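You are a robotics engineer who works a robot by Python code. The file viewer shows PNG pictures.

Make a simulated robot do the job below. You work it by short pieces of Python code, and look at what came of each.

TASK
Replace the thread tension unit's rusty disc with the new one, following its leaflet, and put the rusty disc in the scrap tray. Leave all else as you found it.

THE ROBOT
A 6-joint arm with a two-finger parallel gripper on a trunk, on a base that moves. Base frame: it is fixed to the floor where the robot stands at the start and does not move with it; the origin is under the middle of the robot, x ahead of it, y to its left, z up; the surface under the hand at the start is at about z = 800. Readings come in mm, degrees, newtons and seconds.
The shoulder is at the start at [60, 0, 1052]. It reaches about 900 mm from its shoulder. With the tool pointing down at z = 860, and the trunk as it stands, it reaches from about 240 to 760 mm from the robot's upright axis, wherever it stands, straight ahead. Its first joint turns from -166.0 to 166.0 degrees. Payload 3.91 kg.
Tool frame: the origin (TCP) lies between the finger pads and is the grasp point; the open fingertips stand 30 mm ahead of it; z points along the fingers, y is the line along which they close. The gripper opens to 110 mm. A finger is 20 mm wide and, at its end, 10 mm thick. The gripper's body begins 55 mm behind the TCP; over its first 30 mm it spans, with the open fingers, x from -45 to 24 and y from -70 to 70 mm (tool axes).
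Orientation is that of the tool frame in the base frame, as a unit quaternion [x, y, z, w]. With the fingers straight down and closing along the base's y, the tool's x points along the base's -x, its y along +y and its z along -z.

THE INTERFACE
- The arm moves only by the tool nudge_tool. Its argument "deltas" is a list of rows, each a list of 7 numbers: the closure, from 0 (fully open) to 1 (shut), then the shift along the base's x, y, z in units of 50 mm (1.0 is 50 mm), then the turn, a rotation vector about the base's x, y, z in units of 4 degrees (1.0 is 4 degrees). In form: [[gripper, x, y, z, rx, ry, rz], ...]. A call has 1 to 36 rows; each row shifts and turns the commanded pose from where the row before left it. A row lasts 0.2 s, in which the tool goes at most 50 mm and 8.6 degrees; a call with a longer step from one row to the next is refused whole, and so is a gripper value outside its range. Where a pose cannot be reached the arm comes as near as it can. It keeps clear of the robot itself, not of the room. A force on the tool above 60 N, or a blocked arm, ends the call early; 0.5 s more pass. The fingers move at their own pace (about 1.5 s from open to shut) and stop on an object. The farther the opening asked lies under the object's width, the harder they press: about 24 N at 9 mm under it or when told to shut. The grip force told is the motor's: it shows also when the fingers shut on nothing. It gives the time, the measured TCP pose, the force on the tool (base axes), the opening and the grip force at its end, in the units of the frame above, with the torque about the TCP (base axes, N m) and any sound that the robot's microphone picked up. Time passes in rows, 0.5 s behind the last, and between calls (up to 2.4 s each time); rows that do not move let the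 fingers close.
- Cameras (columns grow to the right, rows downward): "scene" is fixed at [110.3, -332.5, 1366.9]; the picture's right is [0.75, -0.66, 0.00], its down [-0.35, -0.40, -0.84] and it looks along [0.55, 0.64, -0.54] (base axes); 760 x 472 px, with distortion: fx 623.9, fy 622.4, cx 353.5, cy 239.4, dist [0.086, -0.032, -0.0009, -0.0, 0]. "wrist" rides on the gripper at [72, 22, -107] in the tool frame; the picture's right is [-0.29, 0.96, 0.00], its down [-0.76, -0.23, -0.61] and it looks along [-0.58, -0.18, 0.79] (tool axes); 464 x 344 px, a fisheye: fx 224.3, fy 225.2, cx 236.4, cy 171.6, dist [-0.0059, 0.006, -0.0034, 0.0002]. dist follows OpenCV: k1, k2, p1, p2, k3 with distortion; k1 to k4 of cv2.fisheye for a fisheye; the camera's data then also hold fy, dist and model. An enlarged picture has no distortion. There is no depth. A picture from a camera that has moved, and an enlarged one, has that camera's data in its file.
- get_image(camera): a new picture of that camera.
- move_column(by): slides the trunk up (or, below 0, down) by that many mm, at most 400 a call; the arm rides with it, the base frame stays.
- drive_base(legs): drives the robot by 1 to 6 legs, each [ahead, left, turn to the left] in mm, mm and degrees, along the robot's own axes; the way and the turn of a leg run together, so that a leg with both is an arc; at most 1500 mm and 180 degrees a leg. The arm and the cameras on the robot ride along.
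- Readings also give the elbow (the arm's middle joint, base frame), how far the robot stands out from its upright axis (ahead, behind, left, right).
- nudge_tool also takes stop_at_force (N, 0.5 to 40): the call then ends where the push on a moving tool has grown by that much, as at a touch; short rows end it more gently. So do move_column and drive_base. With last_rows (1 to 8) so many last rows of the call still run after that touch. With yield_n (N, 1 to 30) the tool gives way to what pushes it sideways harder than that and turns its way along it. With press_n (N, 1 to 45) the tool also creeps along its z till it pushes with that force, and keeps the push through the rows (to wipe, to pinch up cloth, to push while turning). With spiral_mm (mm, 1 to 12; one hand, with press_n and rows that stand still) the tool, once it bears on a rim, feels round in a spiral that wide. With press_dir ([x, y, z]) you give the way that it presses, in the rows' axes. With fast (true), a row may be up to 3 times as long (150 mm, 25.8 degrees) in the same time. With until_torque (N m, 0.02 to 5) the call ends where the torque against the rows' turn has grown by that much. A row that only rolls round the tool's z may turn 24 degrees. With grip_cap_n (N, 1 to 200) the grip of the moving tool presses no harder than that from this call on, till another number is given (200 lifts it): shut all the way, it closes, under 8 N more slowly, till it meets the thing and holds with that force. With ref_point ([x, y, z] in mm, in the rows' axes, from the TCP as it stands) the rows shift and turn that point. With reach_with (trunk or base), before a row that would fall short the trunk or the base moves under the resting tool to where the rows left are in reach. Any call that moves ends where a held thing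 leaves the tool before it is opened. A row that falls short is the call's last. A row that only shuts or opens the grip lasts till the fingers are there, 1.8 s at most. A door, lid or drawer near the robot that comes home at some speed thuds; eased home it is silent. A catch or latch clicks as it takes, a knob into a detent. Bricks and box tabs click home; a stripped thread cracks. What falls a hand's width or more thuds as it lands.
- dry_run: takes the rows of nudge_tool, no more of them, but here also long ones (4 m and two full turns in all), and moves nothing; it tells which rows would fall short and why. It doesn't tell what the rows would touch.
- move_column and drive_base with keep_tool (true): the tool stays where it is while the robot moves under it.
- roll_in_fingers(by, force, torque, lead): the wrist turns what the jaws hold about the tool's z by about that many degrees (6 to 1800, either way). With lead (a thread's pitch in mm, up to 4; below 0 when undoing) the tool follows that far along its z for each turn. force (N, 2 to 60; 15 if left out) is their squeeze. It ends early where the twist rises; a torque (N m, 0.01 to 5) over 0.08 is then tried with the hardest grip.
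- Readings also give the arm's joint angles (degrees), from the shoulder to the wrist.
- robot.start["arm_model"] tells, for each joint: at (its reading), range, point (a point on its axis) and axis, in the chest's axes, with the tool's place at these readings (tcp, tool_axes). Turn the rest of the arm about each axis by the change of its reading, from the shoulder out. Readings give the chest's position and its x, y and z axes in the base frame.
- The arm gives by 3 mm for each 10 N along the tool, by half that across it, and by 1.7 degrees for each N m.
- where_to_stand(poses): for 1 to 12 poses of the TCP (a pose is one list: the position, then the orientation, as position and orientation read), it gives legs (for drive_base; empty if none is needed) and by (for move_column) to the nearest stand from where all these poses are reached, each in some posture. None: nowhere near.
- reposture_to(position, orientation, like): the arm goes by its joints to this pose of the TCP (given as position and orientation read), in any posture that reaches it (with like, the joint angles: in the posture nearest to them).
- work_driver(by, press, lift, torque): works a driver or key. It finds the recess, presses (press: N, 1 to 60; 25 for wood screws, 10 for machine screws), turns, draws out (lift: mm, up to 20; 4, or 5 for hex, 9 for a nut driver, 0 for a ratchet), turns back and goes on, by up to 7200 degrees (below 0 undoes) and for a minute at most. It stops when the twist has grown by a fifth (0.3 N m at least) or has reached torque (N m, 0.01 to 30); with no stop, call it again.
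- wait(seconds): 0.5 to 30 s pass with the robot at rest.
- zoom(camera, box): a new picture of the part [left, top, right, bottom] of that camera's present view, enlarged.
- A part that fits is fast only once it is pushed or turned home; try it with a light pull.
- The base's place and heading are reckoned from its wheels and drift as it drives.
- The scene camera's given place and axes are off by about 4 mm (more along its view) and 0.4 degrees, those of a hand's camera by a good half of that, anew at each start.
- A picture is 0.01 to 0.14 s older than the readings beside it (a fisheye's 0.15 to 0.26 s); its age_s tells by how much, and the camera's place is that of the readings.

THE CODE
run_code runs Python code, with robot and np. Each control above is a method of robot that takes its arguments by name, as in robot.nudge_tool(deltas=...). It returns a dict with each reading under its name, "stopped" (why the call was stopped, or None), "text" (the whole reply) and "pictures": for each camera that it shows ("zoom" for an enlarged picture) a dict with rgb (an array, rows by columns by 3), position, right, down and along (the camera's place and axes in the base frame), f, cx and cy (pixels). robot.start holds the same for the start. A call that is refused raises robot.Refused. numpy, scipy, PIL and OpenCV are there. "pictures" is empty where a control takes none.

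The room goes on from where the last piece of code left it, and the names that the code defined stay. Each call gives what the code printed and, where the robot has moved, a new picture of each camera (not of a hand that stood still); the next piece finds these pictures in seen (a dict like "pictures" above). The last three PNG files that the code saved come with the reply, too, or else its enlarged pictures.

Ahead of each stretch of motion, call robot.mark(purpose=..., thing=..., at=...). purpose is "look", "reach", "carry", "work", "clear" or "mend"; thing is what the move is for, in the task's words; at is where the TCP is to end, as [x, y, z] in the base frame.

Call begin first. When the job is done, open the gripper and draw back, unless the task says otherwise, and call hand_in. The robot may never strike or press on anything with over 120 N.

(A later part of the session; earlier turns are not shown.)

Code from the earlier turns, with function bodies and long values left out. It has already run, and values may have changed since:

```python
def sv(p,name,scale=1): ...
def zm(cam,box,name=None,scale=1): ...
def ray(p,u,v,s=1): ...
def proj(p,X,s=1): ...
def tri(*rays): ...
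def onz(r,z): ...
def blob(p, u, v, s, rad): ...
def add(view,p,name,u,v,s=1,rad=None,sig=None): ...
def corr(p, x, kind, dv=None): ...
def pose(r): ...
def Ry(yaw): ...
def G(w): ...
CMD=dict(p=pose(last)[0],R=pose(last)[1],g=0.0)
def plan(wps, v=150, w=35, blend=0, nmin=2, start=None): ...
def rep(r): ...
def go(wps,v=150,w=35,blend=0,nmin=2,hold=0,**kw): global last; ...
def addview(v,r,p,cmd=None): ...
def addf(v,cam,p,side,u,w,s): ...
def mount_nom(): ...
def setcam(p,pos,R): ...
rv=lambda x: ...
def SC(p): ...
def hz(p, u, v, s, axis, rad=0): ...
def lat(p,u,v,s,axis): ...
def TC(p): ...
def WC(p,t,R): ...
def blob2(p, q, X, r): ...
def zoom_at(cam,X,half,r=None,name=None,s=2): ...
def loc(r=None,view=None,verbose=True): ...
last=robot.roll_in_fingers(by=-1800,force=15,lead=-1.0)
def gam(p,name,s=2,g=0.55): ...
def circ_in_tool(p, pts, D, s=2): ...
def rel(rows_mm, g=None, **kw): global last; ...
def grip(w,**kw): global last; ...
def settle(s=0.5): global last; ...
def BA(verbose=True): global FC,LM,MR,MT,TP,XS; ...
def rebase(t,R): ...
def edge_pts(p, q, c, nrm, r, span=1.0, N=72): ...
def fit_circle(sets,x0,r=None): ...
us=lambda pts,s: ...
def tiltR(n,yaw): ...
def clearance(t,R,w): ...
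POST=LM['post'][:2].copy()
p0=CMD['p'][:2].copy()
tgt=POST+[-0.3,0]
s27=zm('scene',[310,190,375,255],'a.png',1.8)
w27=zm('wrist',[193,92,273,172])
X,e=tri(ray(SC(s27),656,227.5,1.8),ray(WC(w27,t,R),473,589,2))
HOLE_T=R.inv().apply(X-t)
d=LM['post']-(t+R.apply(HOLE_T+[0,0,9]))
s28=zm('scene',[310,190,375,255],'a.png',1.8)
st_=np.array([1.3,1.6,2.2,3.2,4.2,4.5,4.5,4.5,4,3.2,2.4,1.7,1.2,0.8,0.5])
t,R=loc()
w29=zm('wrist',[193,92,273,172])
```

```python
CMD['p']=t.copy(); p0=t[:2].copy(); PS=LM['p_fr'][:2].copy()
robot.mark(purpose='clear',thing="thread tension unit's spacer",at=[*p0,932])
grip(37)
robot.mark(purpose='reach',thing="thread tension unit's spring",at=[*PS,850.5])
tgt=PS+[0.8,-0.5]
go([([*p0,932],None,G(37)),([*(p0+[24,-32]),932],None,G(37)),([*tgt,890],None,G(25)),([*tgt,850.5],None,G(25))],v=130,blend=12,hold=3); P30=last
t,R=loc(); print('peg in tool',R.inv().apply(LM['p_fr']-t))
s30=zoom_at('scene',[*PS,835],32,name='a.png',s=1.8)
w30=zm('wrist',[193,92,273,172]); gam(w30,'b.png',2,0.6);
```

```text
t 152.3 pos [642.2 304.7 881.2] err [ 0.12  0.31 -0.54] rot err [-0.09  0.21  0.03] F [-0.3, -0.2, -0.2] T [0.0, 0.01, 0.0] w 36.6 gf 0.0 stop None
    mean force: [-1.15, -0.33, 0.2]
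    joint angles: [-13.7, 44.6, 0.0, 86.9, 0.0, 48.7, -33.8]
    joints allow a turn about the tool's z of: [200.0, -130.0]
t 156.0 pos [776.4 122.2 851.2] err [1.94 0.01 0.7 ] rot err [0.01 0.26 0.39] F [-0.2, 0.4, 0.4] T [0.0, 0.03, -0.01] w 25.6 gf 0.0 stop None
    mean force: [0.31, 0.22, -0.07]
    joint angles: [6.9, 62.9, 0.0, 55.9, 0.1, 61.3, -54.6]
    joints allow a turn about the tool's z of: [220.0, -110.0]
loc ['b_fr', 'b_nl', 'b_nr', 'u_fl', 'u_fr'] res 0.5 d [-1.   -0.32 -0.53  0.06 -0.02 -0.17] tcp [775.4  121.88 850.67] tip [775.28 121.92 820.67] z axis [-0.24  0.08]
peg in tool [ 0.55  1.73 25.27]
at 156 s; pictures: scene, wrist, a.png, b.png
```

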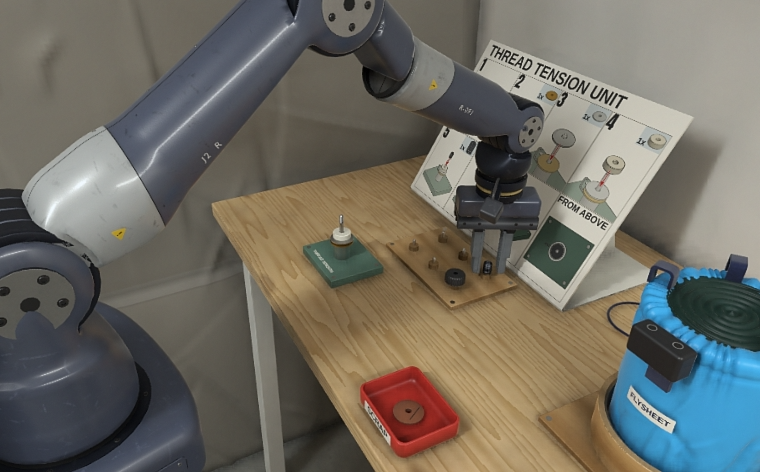

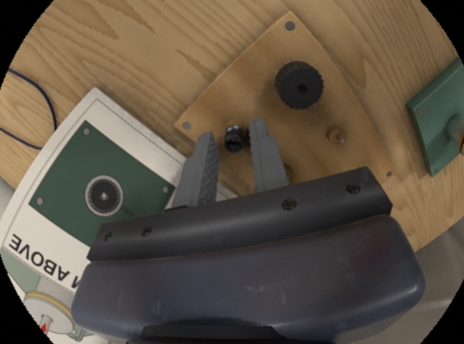

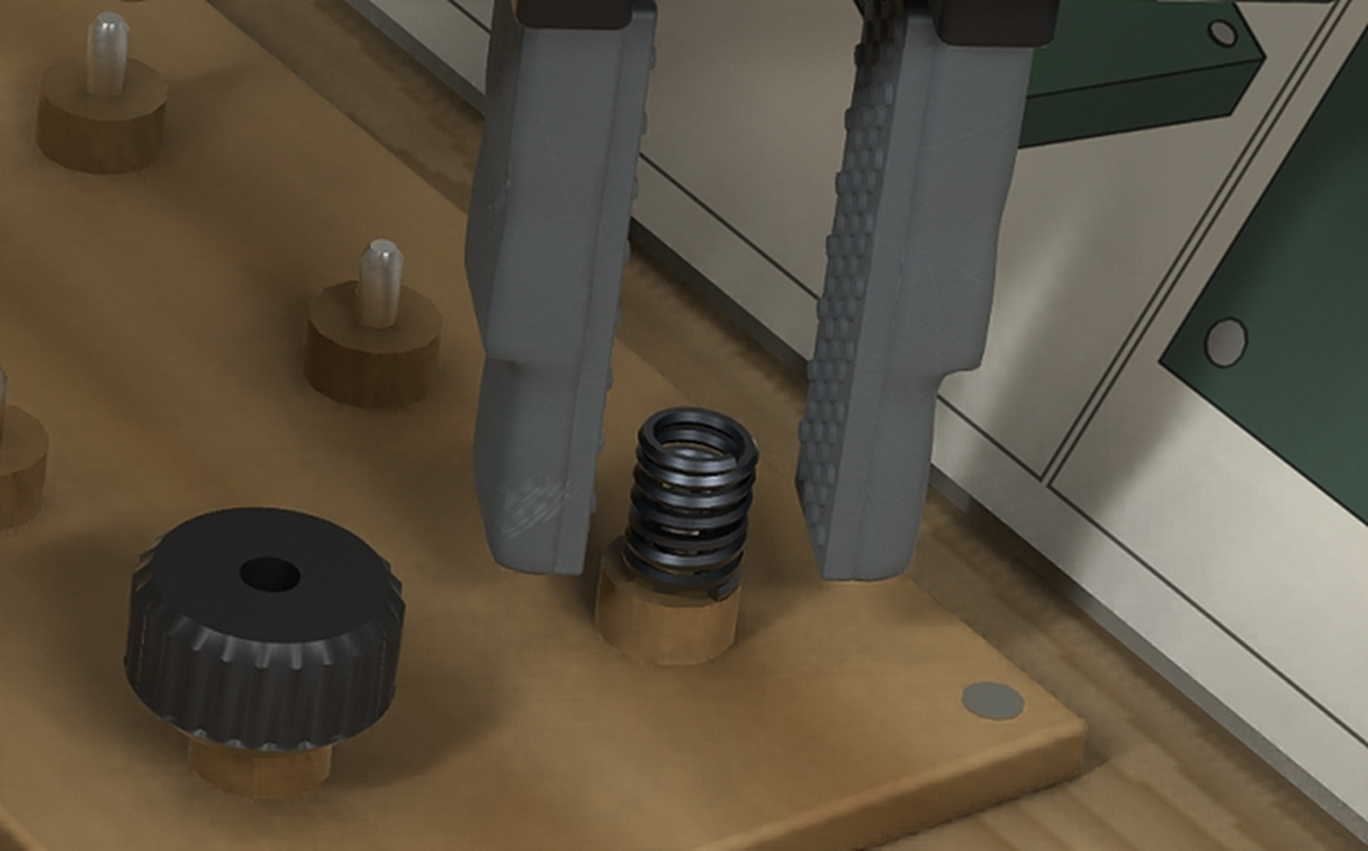

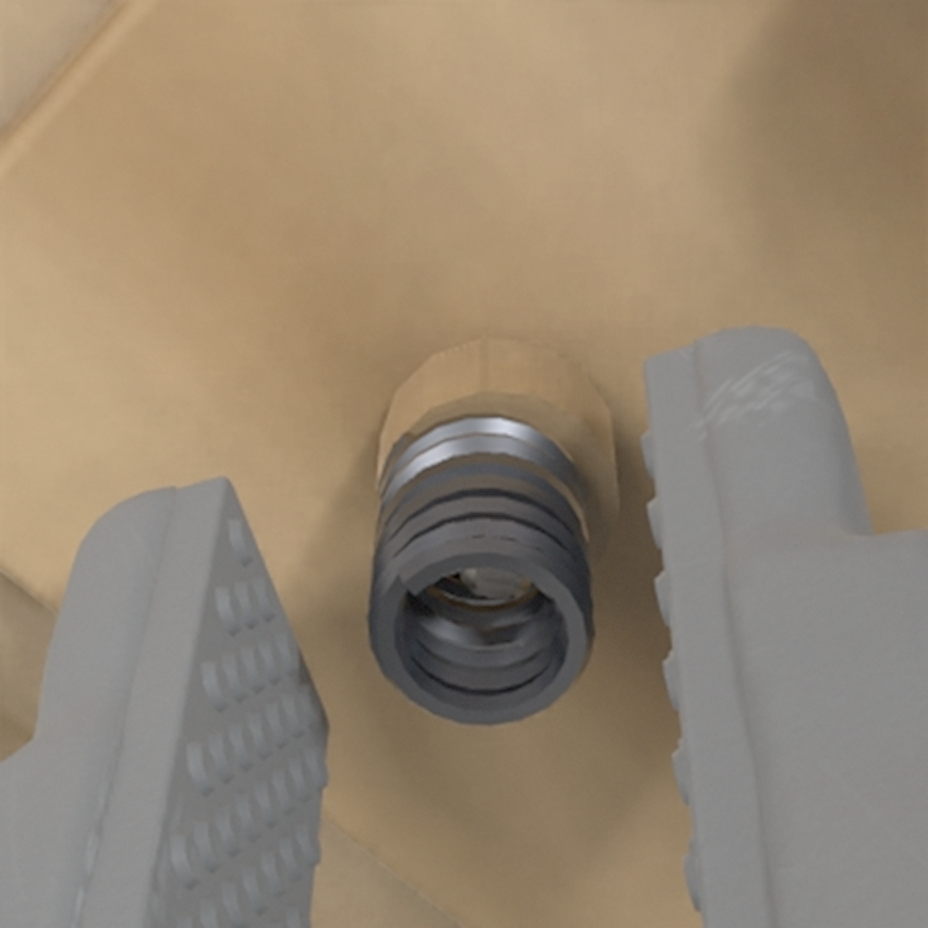

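```python
CMD['p']=t.copy()
rel([[-1.1,-0.2,-0.4]],g=G(19))
grip(0,grip_cap_n=10)
assert 11<last['gripper_width']<14.5
p0=CMD['p'][:2].copy()
robot.mark(purpose='carry',thing="thread tension unit's spring",at=[*POST,893])
tgt=POST+[0,-0.6]
go([([*p0,892],None,1.0),([*(tgt+[20,-27]),941],None,1.0),([*tgt,941],None,1.0),([*tgt,926.5],None,1.0)],v=120,blend=10,hold=3); P31=last
t,R=loc(); print('post in tool',R.inv().apply(LM['post']-t))
s31=zm('scene',[310,190,375,255],'a.png',1.8)
w31=zm('wrist',[193,92,273,172]); gam(w31,'b.png',2,0.55);
```

```text
t 156.7 pos [772.8 121.6 849.4] err [-1.5  -0.08 -0.87] rot err [0.01 0.26 0.39] F [-0.2, 0.6, 0.9] T [-0.02, 0.01, 0.03] w 19.1 gf 0.1 stop None
    joint angles: [6.9, 62.7, 0.0, 56.5, 0.1, 60.9, -54.5]
    joints allow a turn about the tool's z of: [220.0, -110.0]
t 157.8 pos [772.6 123.1 850.3] err [-1.7   1.42  0.03] rot err [-0.09  0.21  0.39] F [0.6, 0.3, 2.9] T [0.01, -0.02, 0.01] w 12.9 gf 7.9 stop None
    mean force: [0.13, -0.25, 1.26]
    joint angles: [6.8, 62.8, 0.0, 56.2, -0.1, 61.1, -54.5]
    joints allow a turn about the tool's z of: [220.0, -110.0]
t 161.4 pos [639.7 302.7 927.6] err [-0.75 -0.07  1.1 ] rot err [-0.2   0.16  0.29] F [0.5, 0.1, -0.1] T [-0.03, 0.0, 0.01] w 12.7 gf 9.5 stop None
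    mean force: [0.14, -0.13, -0.23]
    joint angles: [-13.6, 39.4, 0.0, 86.3, 0.0, 54.5, -33.9]
    joints allow a turn about the tool's z of: [200.0, -130.0]
loc ['b_fl', 'b_fr', 'b_nl', 'b_nr', 'u_fr', 'u_nl', 'u_nr'] res 0.6 d [ 0.19  0.24 -0.77  0.14  0.06 -0.12] tcp [639.89 302.94 926.83] tip [639.78 302.91 896.83] z axis [-0.22 -0.06]
post in tool [-0.82 -0.2  38.7 ]
at 161 s; pictures: scene, wrist, a.png, b.png
```

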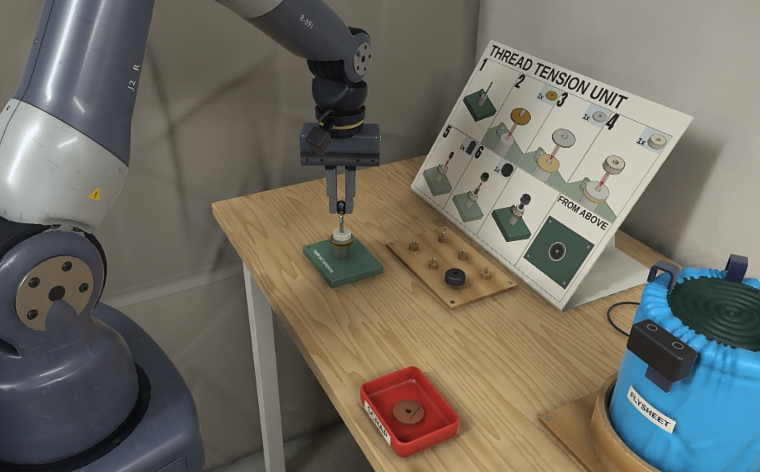

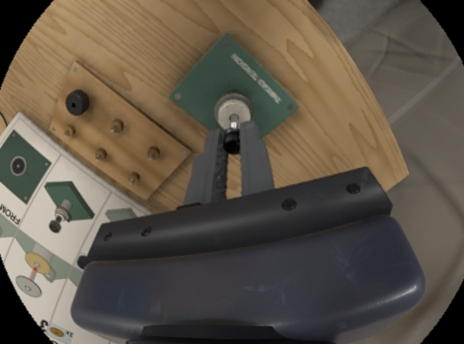

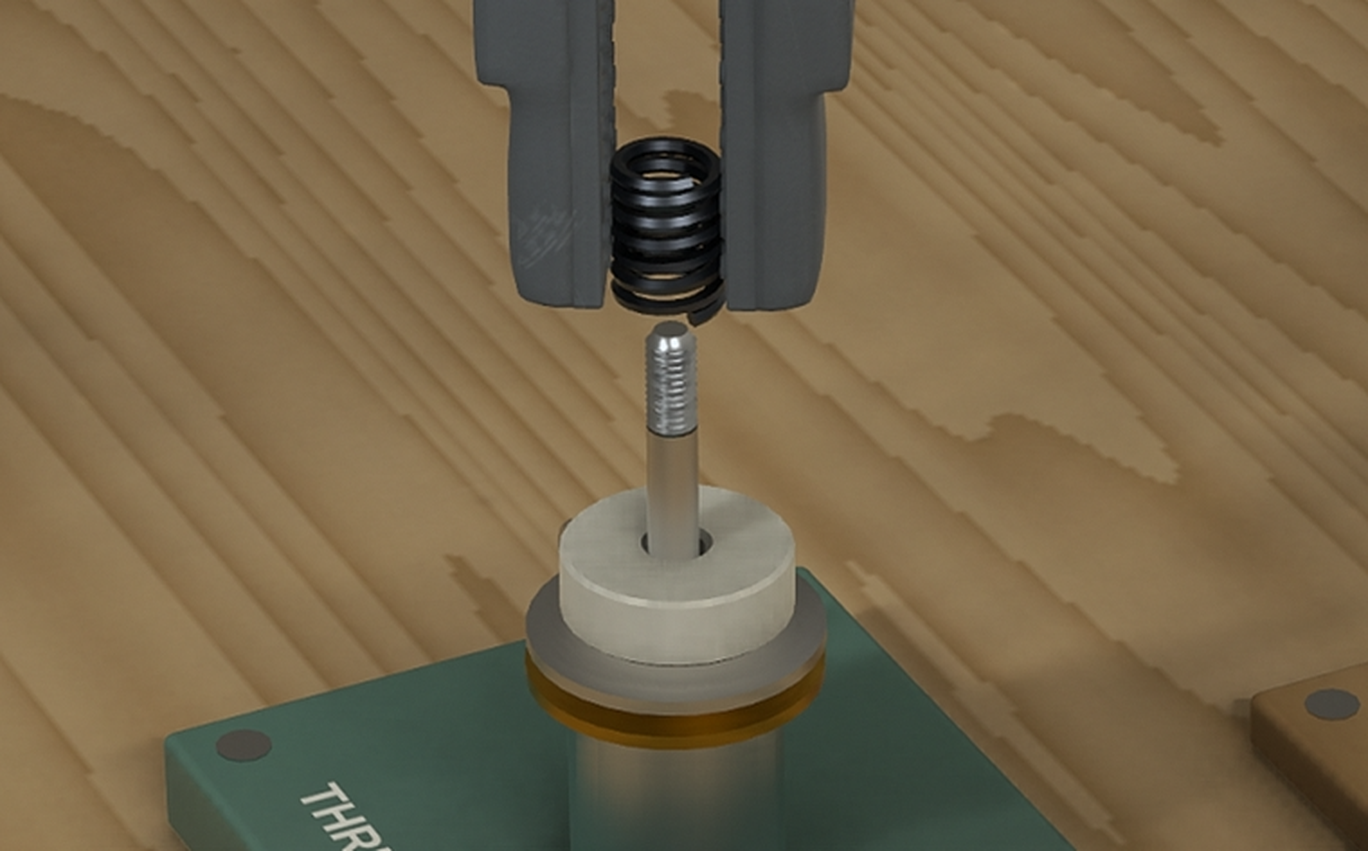

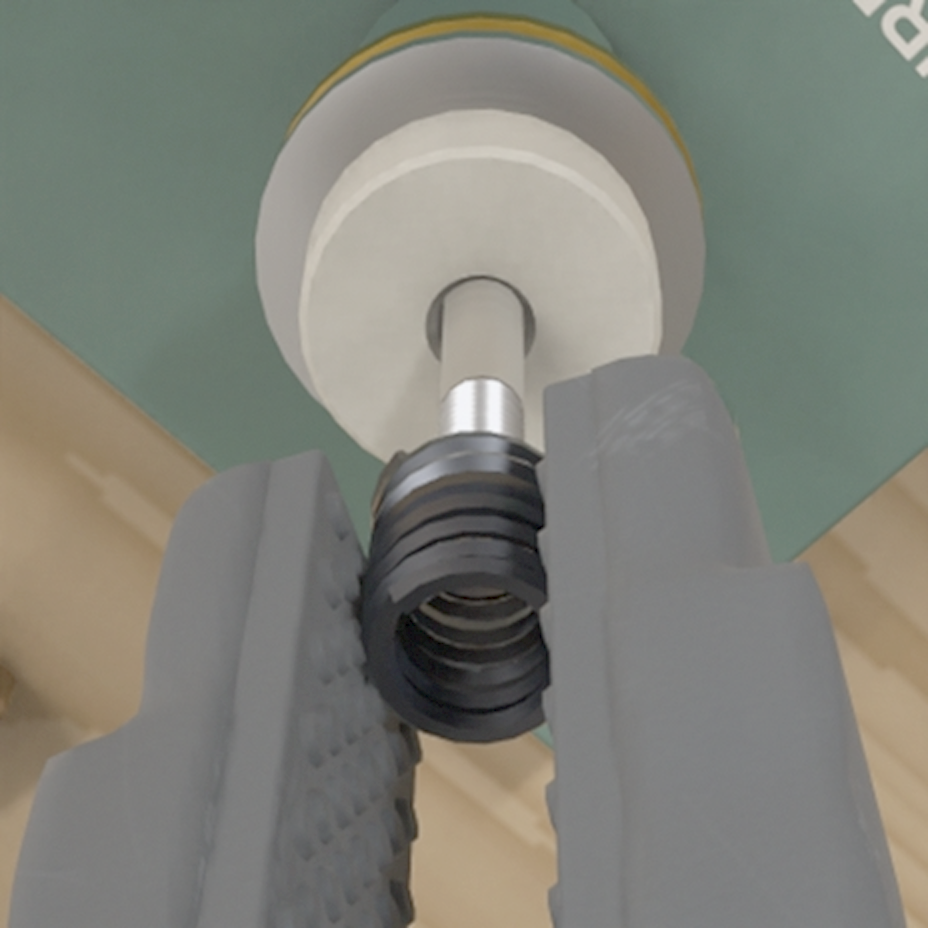

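```python
CMD['p']=t.copy()
st_=np.array([1.0,1.6,2.2,3.2,4.2,4.5,4.3,3.8,3,2.3,1.5,1.0,0.7,0.4]); print(st_.sum())
rows=[[0,0,-a] for a in st_]; rows[0][:2]=[0.5,0.5]; rows[1][:2]=[0.3,0.3]
for i in range(4,9): rows[i][0]=-0.08
rel(rows+[[0,0,0]]*2,stop_at_force=4)
t,R=loc()
s32=zm('scene',[310,200,375,265],'a.png',1.8)
w32=zm('wrist',[193,92,273,172]); gam(w32,'b.png',2,0.6);
w32n=zoom_at('wrist',[*LM['p_nr'][:2],830],30,name='c.png')
```

```text
33.699999999999996
t 164.8 pos [638.4 303.1 892.4] err [-1.89 -0.64 -0.73] rot err [-0.2   0.16  0.29] F [-0.9, 0.8, 0.6] T [0.02, 0.01, 0.01] w 12.7 gf 9.9 stop None
    mean force: [-0.21, 0.32, 1.58]
    joint angles: [-13.8, 43.0, 0.0, 87.3, 0.1, 49.8, -33.8]
    joints allow a turn about the tool's z of: [200.0, -140.0]
loc ['b_fl', 'b_fr', 'b_nl', 'b_nr', 'u_fr', 'u_nl', 'u_nr'] res 0.5 d [ 1.04  1.24  0.47  0.15  0.   -0.12] tcp [639.44 304.34 892.87] tip [639.35 304.31 862.87] z axis [-0.17 -0.05]
at 165 s; pictures: scene, wrist, a.png, b.png, c.png
```

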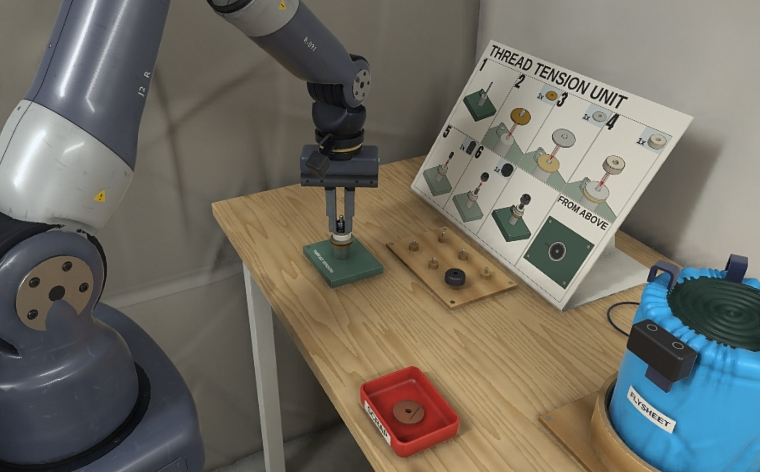

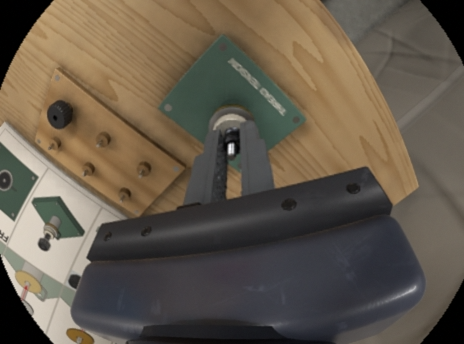

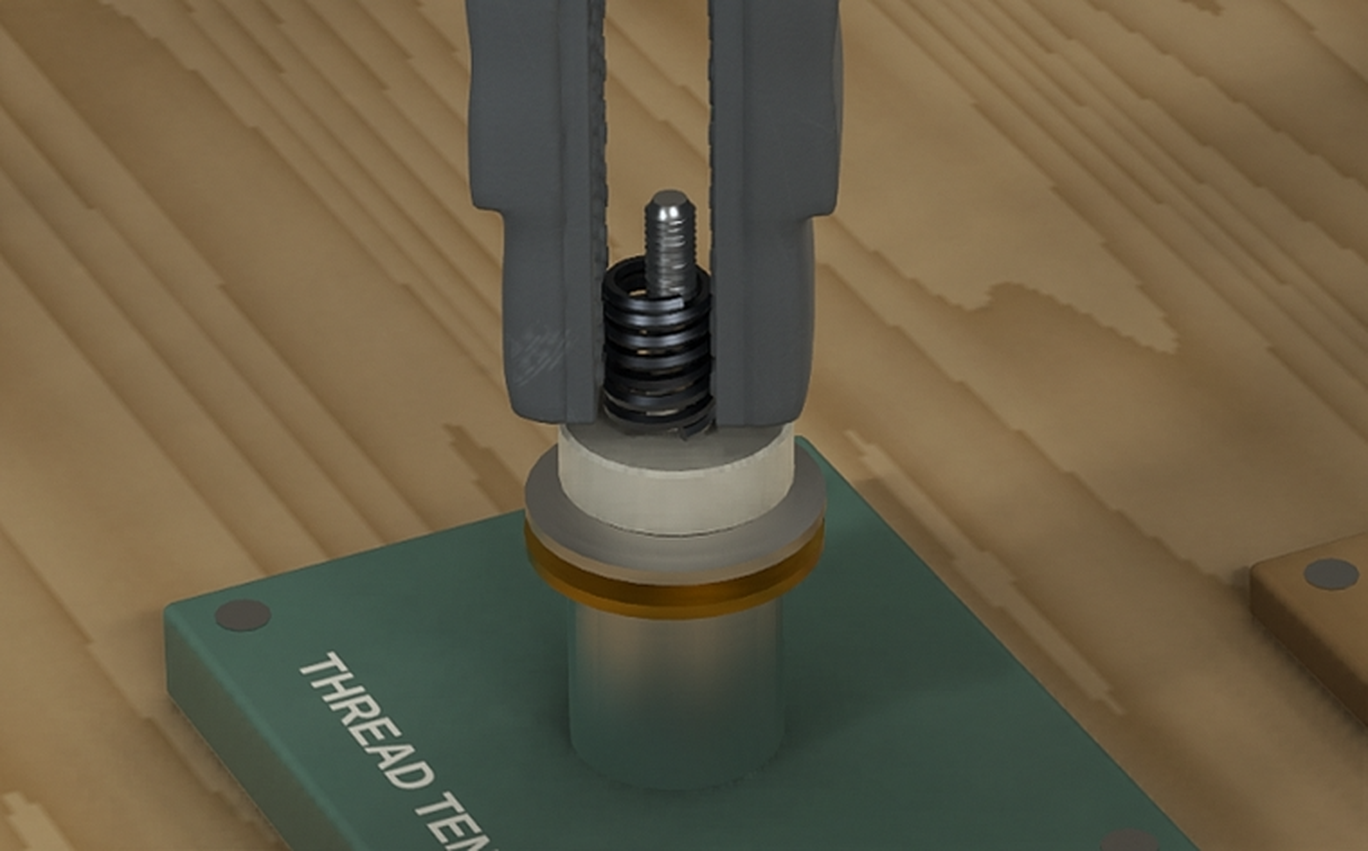

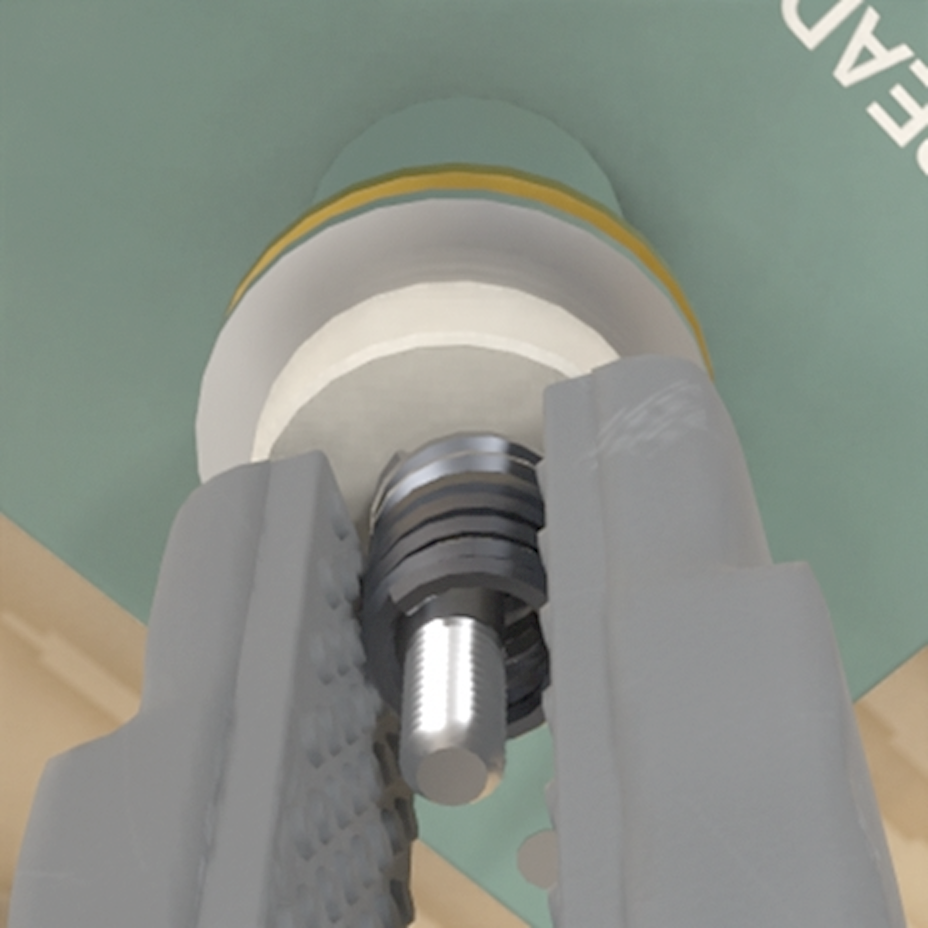

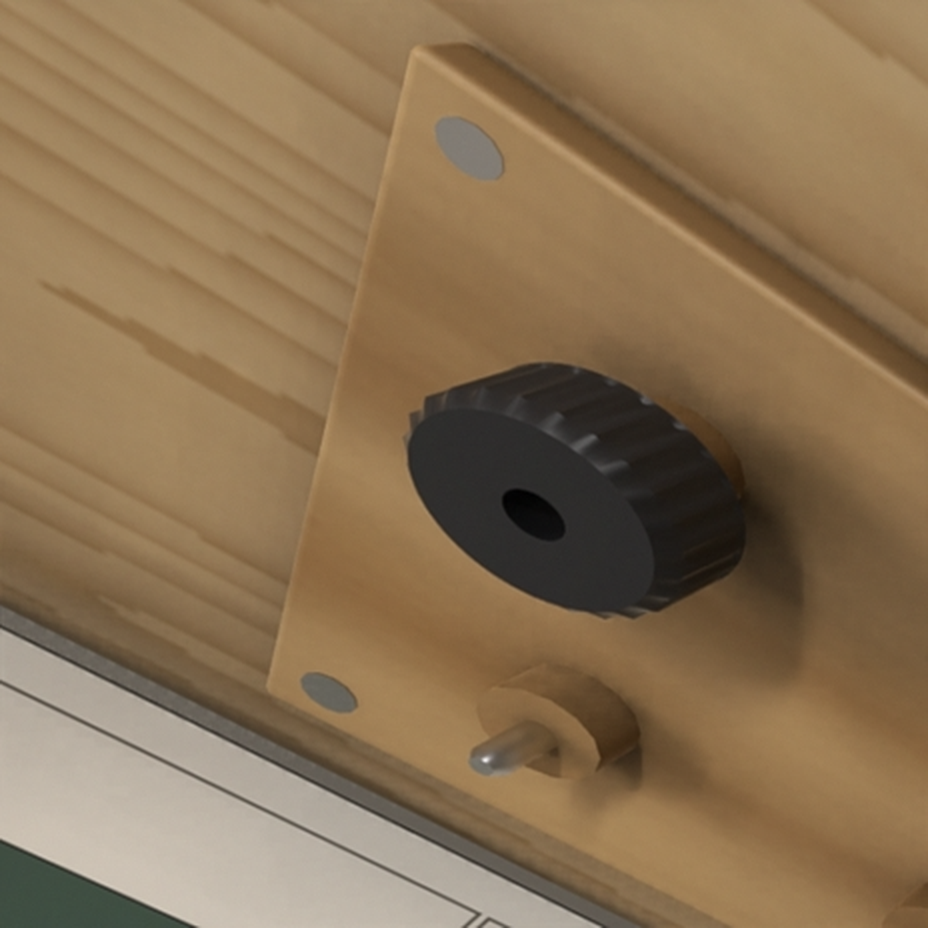

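```python
NX,e=tri(ray(SC(s30),270,574,1.8),ray(WC(w32n,t,R),533.5,515,2)); print('nut top',NX,e)
CMD['p']=t.copy()
rel([[0.7,-0.35,0.2],[0.5,-0.25,0.1]])
p0=CMD['p'][:2].copy()
robot.mark(purpose='clear',thing="thread tension unit's spring",at=[*p0,932])
grip(25)
robot.mark(purpose='reach',thing="thread tension unit's nut",at=[*NX[:2],845])
tgt=NX[:2]+[-0.4,0.3]
go([([*p0,932],None,G(28)),([*(p0+[17,-36]),932],None,G(32)),([*tgt,885],None,G(40)),([*tgt,845],None,G(40))],v=130,blend=12,hold=3); P33=last
t,R=loc(); print('nut in tool',R.inv().apply(NX-t))
s33=zoom_at('scene',[*NX[:2],835],32,name='a.png',s=1.8)
w33=zm('wrist',[193,92,273,172]); gam(w33,'b.png',2,0.6); print(proj(WC(w33,t,R),NX,2))
s33u=zm('scene',[310,200,375,265],'c.png',1.8)
```

```text
nut top [718.89 136.92 832.46] [0.01, 0.01]
t 165.4 pos [639.5 304.4 893.2] err [-1.14  0.66  0.03] rot err [-0.2   0.16  0.29] F [-0.4, -0.5, 2.3] T [0.02, 0.02, -0.02] w 12.7 gf 9.2 stop None
    joint angles: [-13.8, 43.2, 0.0, 87.0, 0.0, 50.0, -33.8]
    joints allow a turn about the tool's z of: [200.0, -130.0]
t 166.0 pos [640.3 304.1 891.4] err [-0.34  0.36 -1.77] rot err [-0.2   0.16  0.29] F [-0.6, -0.2, 0.3] T [0.02, -0.03, -0.01] w 24.9 gf 0.0 stop None
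    mean force: [0.23, -0.11, 0.8]
    joint angles: [-13.8, 43.3, 0.0, 87.0, 0.0, 50.0, -33.8]
    joints allow a turn about the tool's z of: [200.0, -130.0]
t 169.3 pos [717.8 137.2 846. ] err [-0.69 -0.02  1.  ] rot err [0.01 0.26 0.29] F [-1.5, -0.7, -0.6] T [0.02, 0.01, -0.01] w 40.0 gf 0.0 stop None
    mean force: [0.15, -0.35, -0.1]
    joint angles: [6.1, 56.1, 0.0, 71.6, 0.1, 52.5, -53.8]
    joints allow a turn about the tool's z of: [220.0, -120.0]
loc ['b_fr', 'b_nr', 'u_fl', 'u_fr', 'u_nr'] res 0.9 d [ 1.06 -0.86 -0.45  0.08 -0.03 -0.12] tcp [718.86 136.34 845.55] tip [718.74 136.39 815.55] z axis [-0.22  0.1 ]
nut in tool [-0.46  0.32 13.09]
[[483.06 697.76]]
at 169 s; pictures: scene, wrist, a.png, b.png, c.png
```

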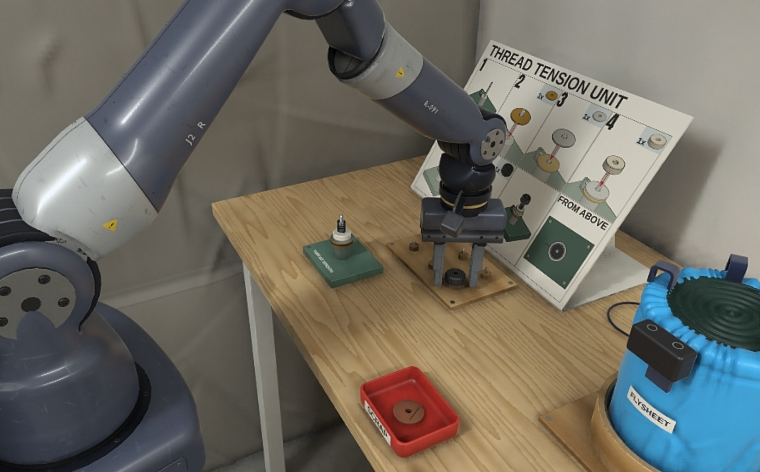

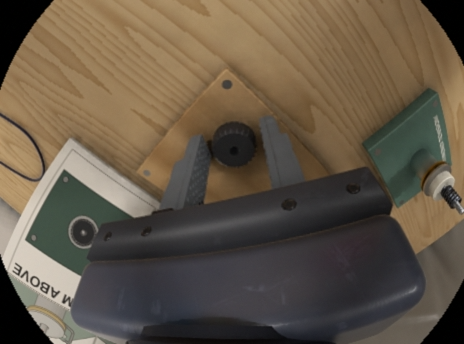

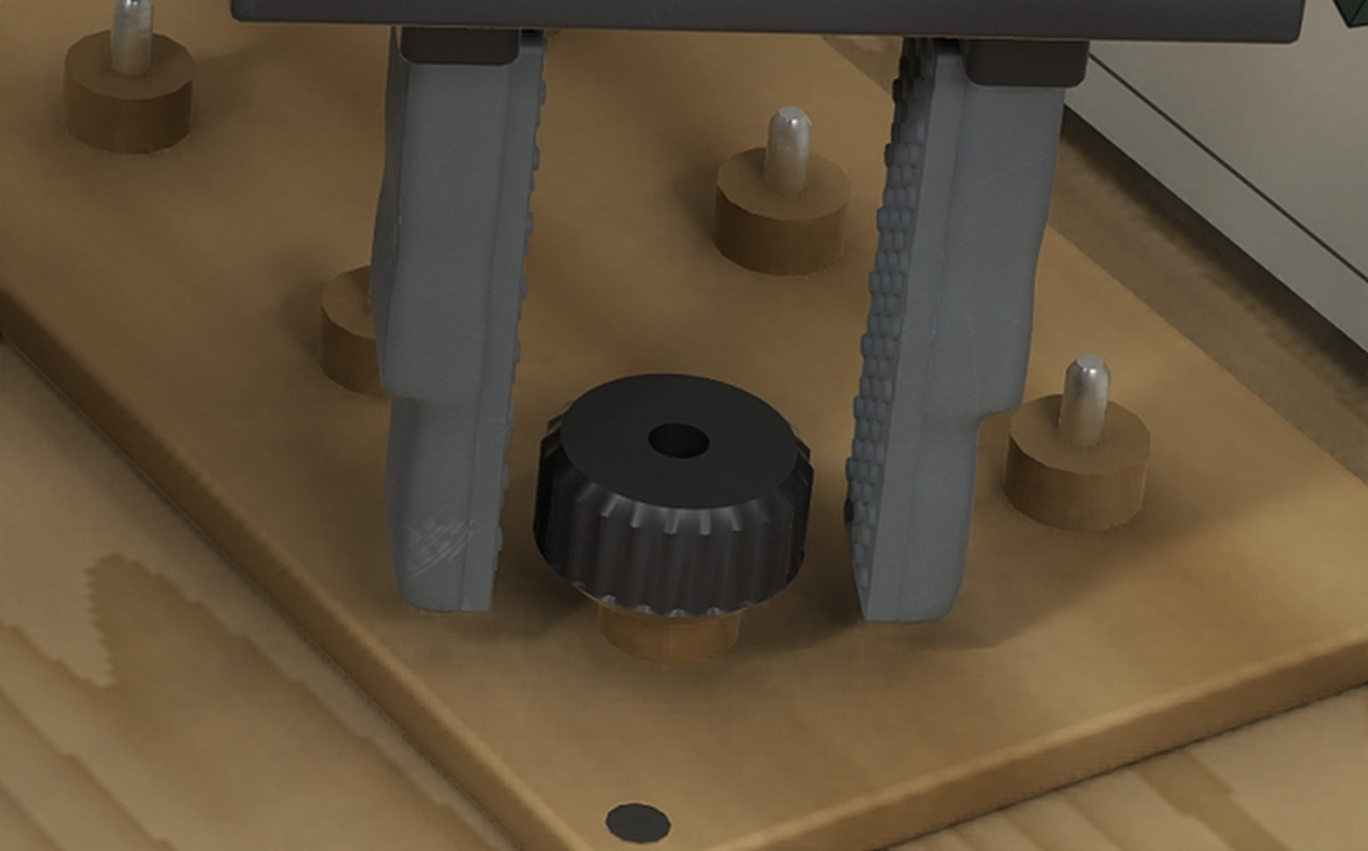

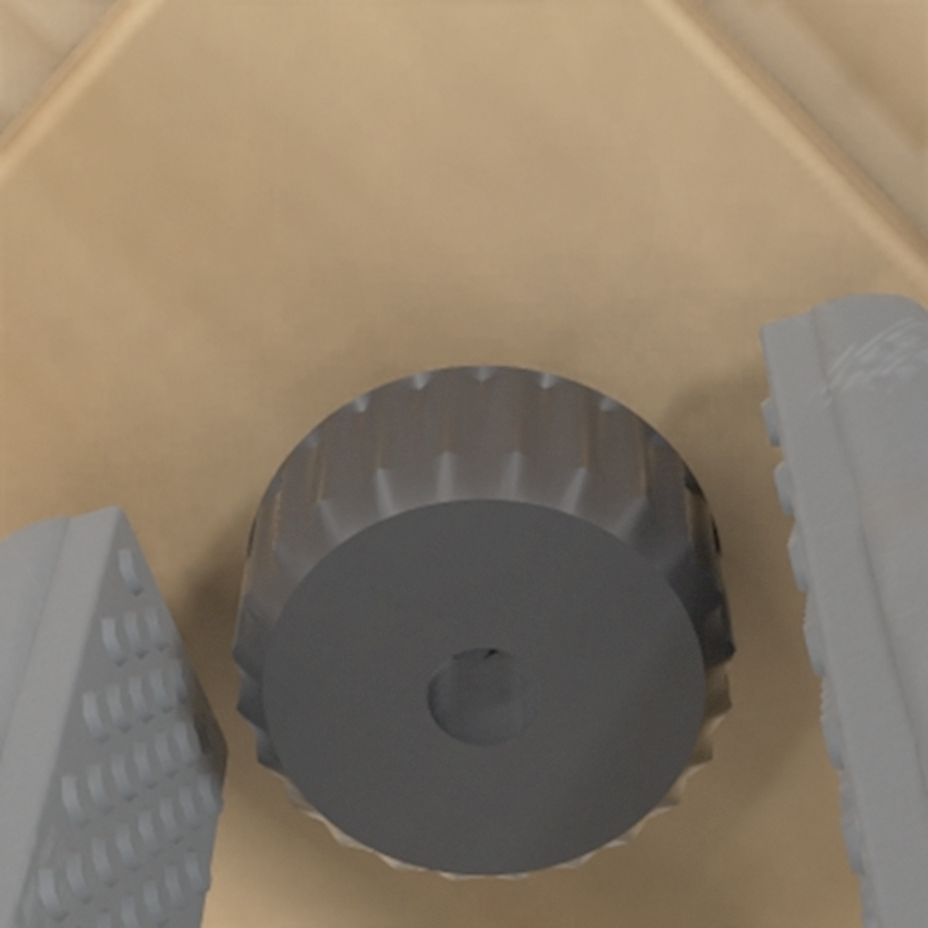

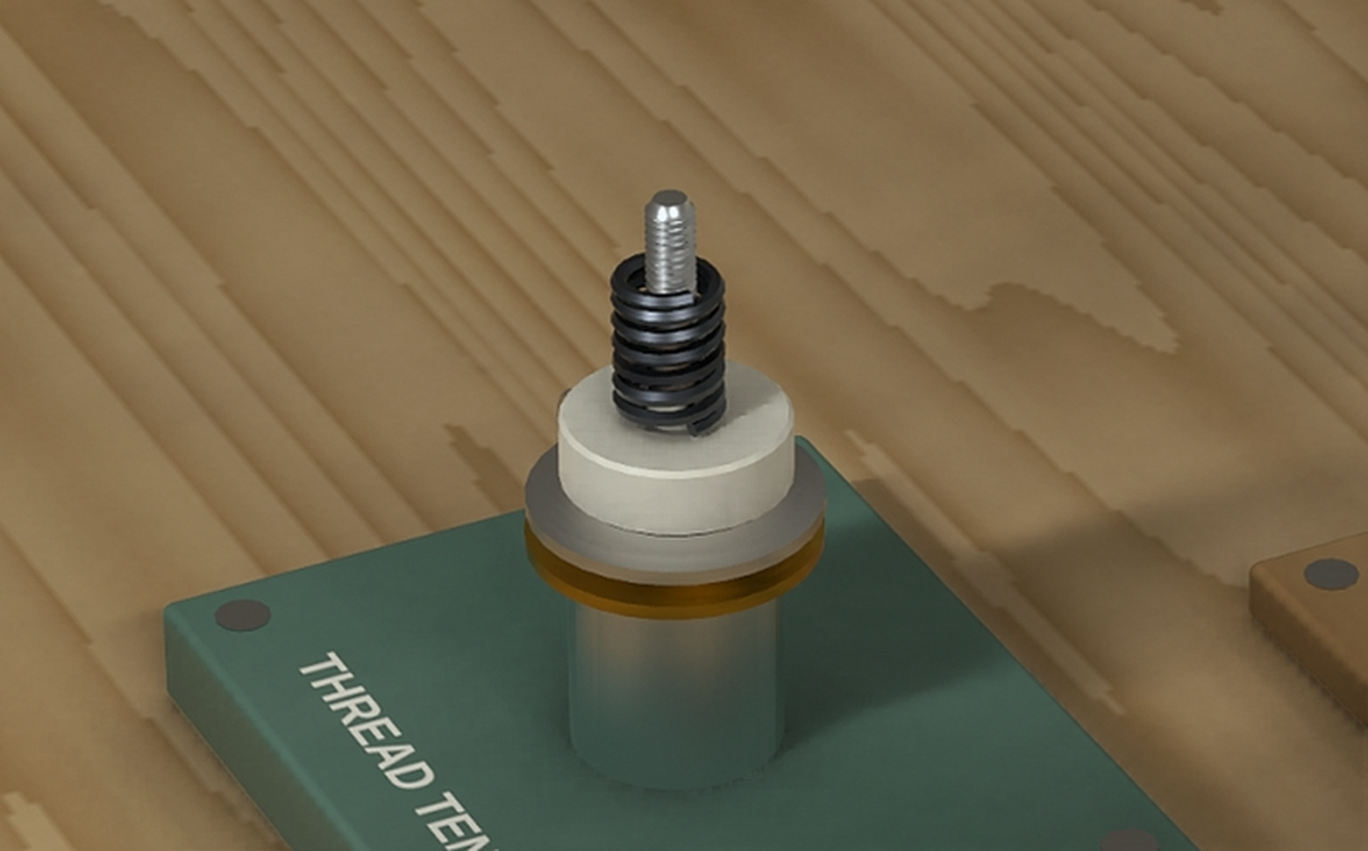

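```python
CMD['p']=t.copy()
grip(0,grip_cap_n=15)
assert 27<last['gripper_width']<31
p0=CMD['p'][:2].copy()
robot.mark(purpose='carry',thing="thread tension unit's nut",at=[*POST,913])
tgt=POST+[0,-0.5]
go([([*p0,885],None,1.0),([*(tgt+[15,-31]),937],None,1.0),([*tgt,937],None,1.0),([*tgt,922.5],None,1.0)],v=120,blend=10,hold=3); P34=last
t,R=loc(); print('post in tool',R.inv().apply(LM['post']-t))
s34=zm('scene',[310,190,375,255],'a.png',1.8)
w34=zm('wrist',[193,92,273,172]); gam(w34,'b.png',2,0.55);
```

```text
t 170.3 pos [717.8 137.4 845.9] err [-1.06  1.06  0.35] rot err [-0.03  0.36  0.18] F [0.6, -0.5, 0.5] T [0.01, -0.01, 0.0] w 28.8 gf 13.8 stop None
    mean force: [-0.28, 0.18, -0.17]
    joint angles: [6.1, 56.1, 0.0, 71.4, 0.0, 52.8, -53.6]
    joints allow a turn about the tool's z of: [220.0, -120.0]
t 173.6 pos [640.2 303.  921.4] err [-0.25  0.13 -1.1 ] rot err [-0.03  0.36  0.18] F [0.1, 0.5, 0.2] T [0.02, -0.01, 0.04] w 28.8 gf 13.6 stop None
    mean force: [-0.06, 0.18, -0.08]
    joint angles: [-13.7, 40.2, 0.0, 86.2, 0.2, 54.0, -33.9]
    joints allow a turn about the tool's z of: [200.0, -130.0]
loc ['b_fl', 'b_fr', 'b_nl', 'b_nr', 'u_fr', 'u_nl', 'u_nr'] res 0.5 d [ 0.24  1.22 -0.41  0.09  0.03 -0.01] tcp [640.44 304.22 920.99] tip [640.24 304.26 891.  ] z axis [-0.39  0.06]
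post in tool [ 0.5  -0.77 32.87]
at 174 s; pictures: scene, wrist, a.png, b.png
```

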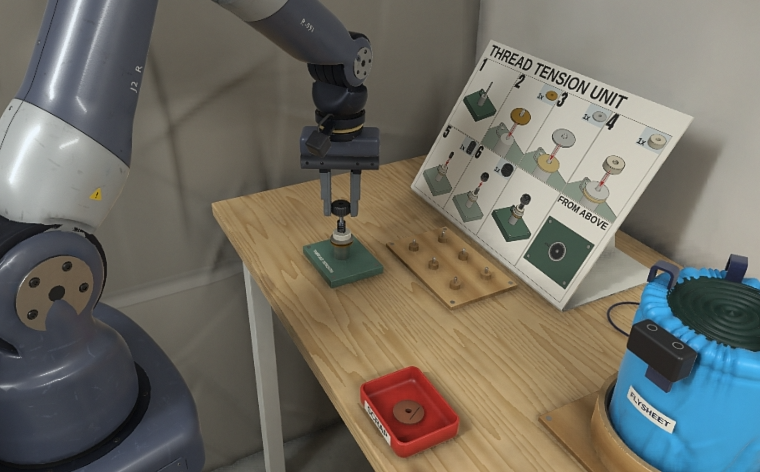

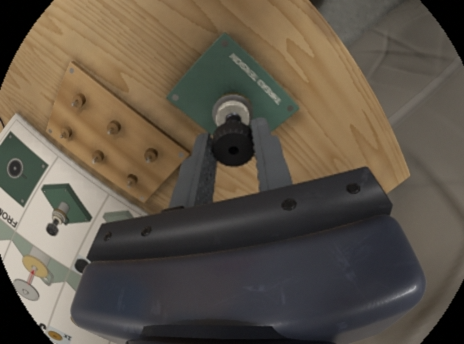

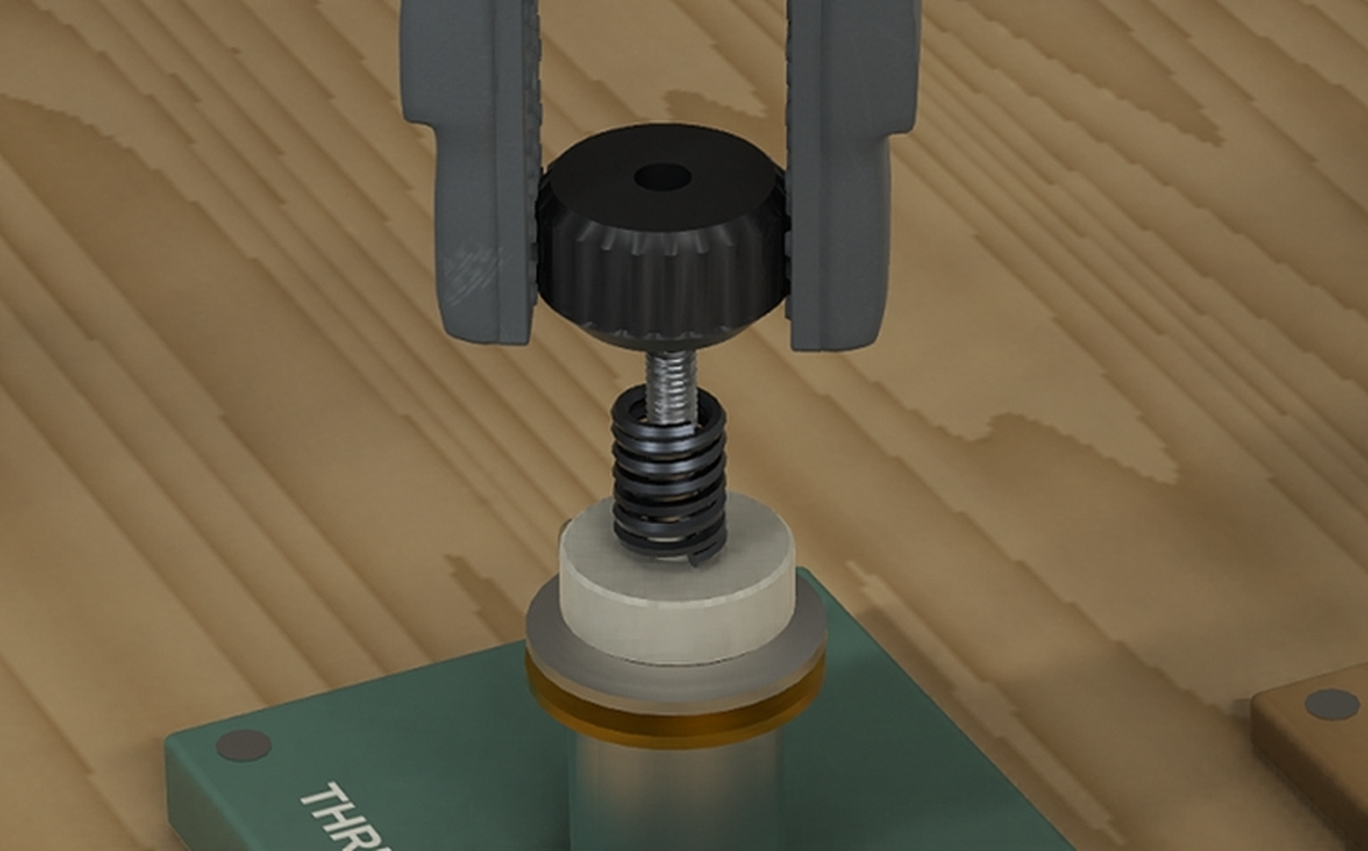

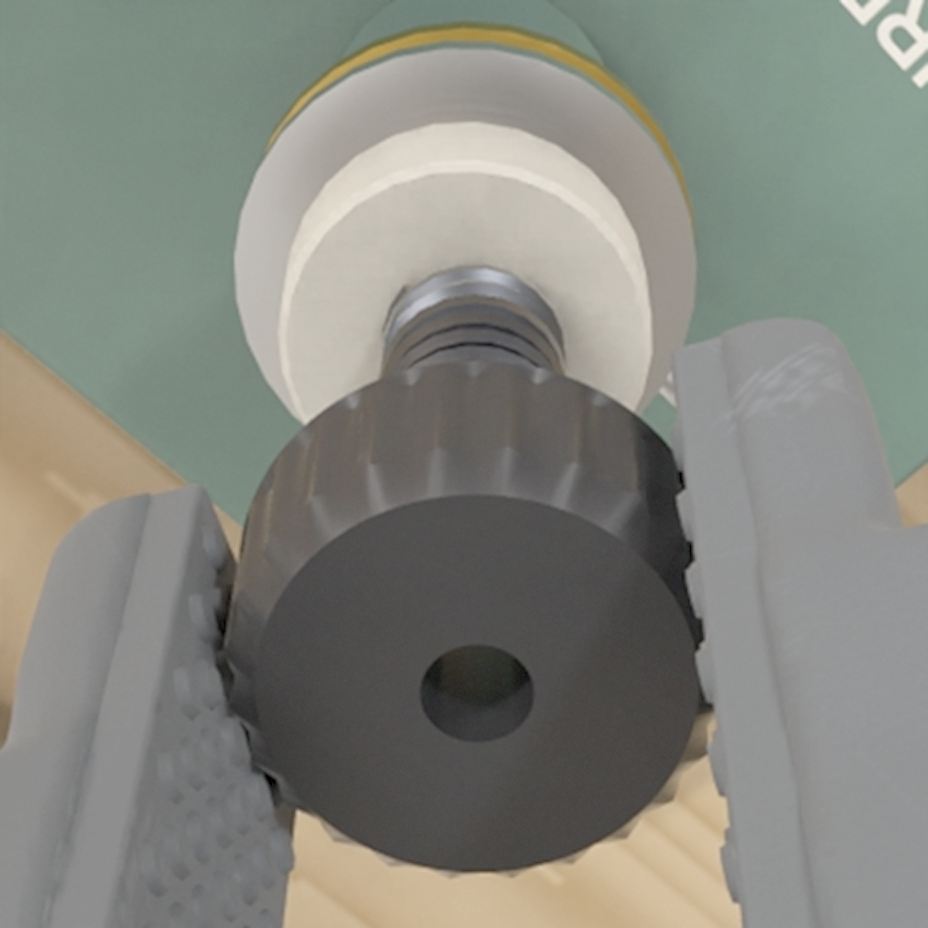

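```python
X,e=tri(ray(SC(s34),662.5,176.5,1.8),ray(WC(w34,t,R),477.5,693,2)); HOLE_T=R.inv().apply(X-t); print('hole',X,e,'in tool',HOLE_T)
d=LM['post']-(t+R.apply(HOLE_T+[0,0,17])); print(d)
CMD['p']=t.copy()
rel([[d[0]*.6,d[1]*.6,-0.7],[d[0]*.4,d[1]*.4,-1.1],[0,0,-1.3],[0,0,-1.3],[0,0,-1.1],[0,0,-0.9],[0,0,-0.8],[0,0,-0.7],[0,0,-0.7],[0,0,-0.6],[0,0,-0.6],[0,0,0],[0,0,0]],stop_at_force=3)
settle()
t,R=loc(); print('nut top',t+R.apply(HOLE_T))
s35=zm('scene',[310,200,375,265],'a.png',1.8)
w35=zm('wrist',[193,92,273,172]); gam(w35,'b.png',2,0.55);
```

```text
hole [640.25 304.27 908.11] [0.04, 0.04] in tool [ 0.05  0.1  12.89]
[ 0.31 -0.92 -2.98]
t 175.7 pos [641.  302.1 916.7] err [ 0.25 -1.2   5.51] rot err [-0.03  0.36  0.18] F [0.2, 0.7, -0.1] T [-0.03, -0.01, 0.0] w 28.8 gf 13.4 stop stopped in row 8: the force on the tool changed by as much as was asked; the commanded pose now lies on the row's line, as far along as the tool got
    joint angles: [-13.5, 40.6, 0.0, 86.3, 0.2, 53.4, -34.2]
    joints allow a turn about the tool's z of: [200.0, -130.0]
    stopped in row 8: the force on the tool changed by as much as was asked; the commanded pose now lies on the row's line, as far along as the tool got
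t 176.2 pos [641.  302.1 916.8] err [ 0.25 -1.2   0.1 ] rot err [-0.03  0.36  0.18] F [-0.4, 0.2, 0.3] T [0.01, 0.03, -0.03] w 28.8 gf 13.7 stop None
    mean force: [0.37, -0.26, -0.14]
    joint angles: [-13.5, 40.6, 0.0, 86.3, 0.2, 53.4, -34.2]
loc ['b_fl', 'b_fr', 'b_nl', 'b_nr', 'u_fr', 'u_nl', 'u_nr'] res 0.7 d [ 0.03  0.34 -0.08  0.06  0.05  0.  ] tcp [641.03 302.44 916.72] tip [640.81 302.45 886.72] z axis [-0.41  0.02]
nut top [640.83 302.47 903.83]
at 176 s; pictures: scene, wrist, a.png, b.png
```

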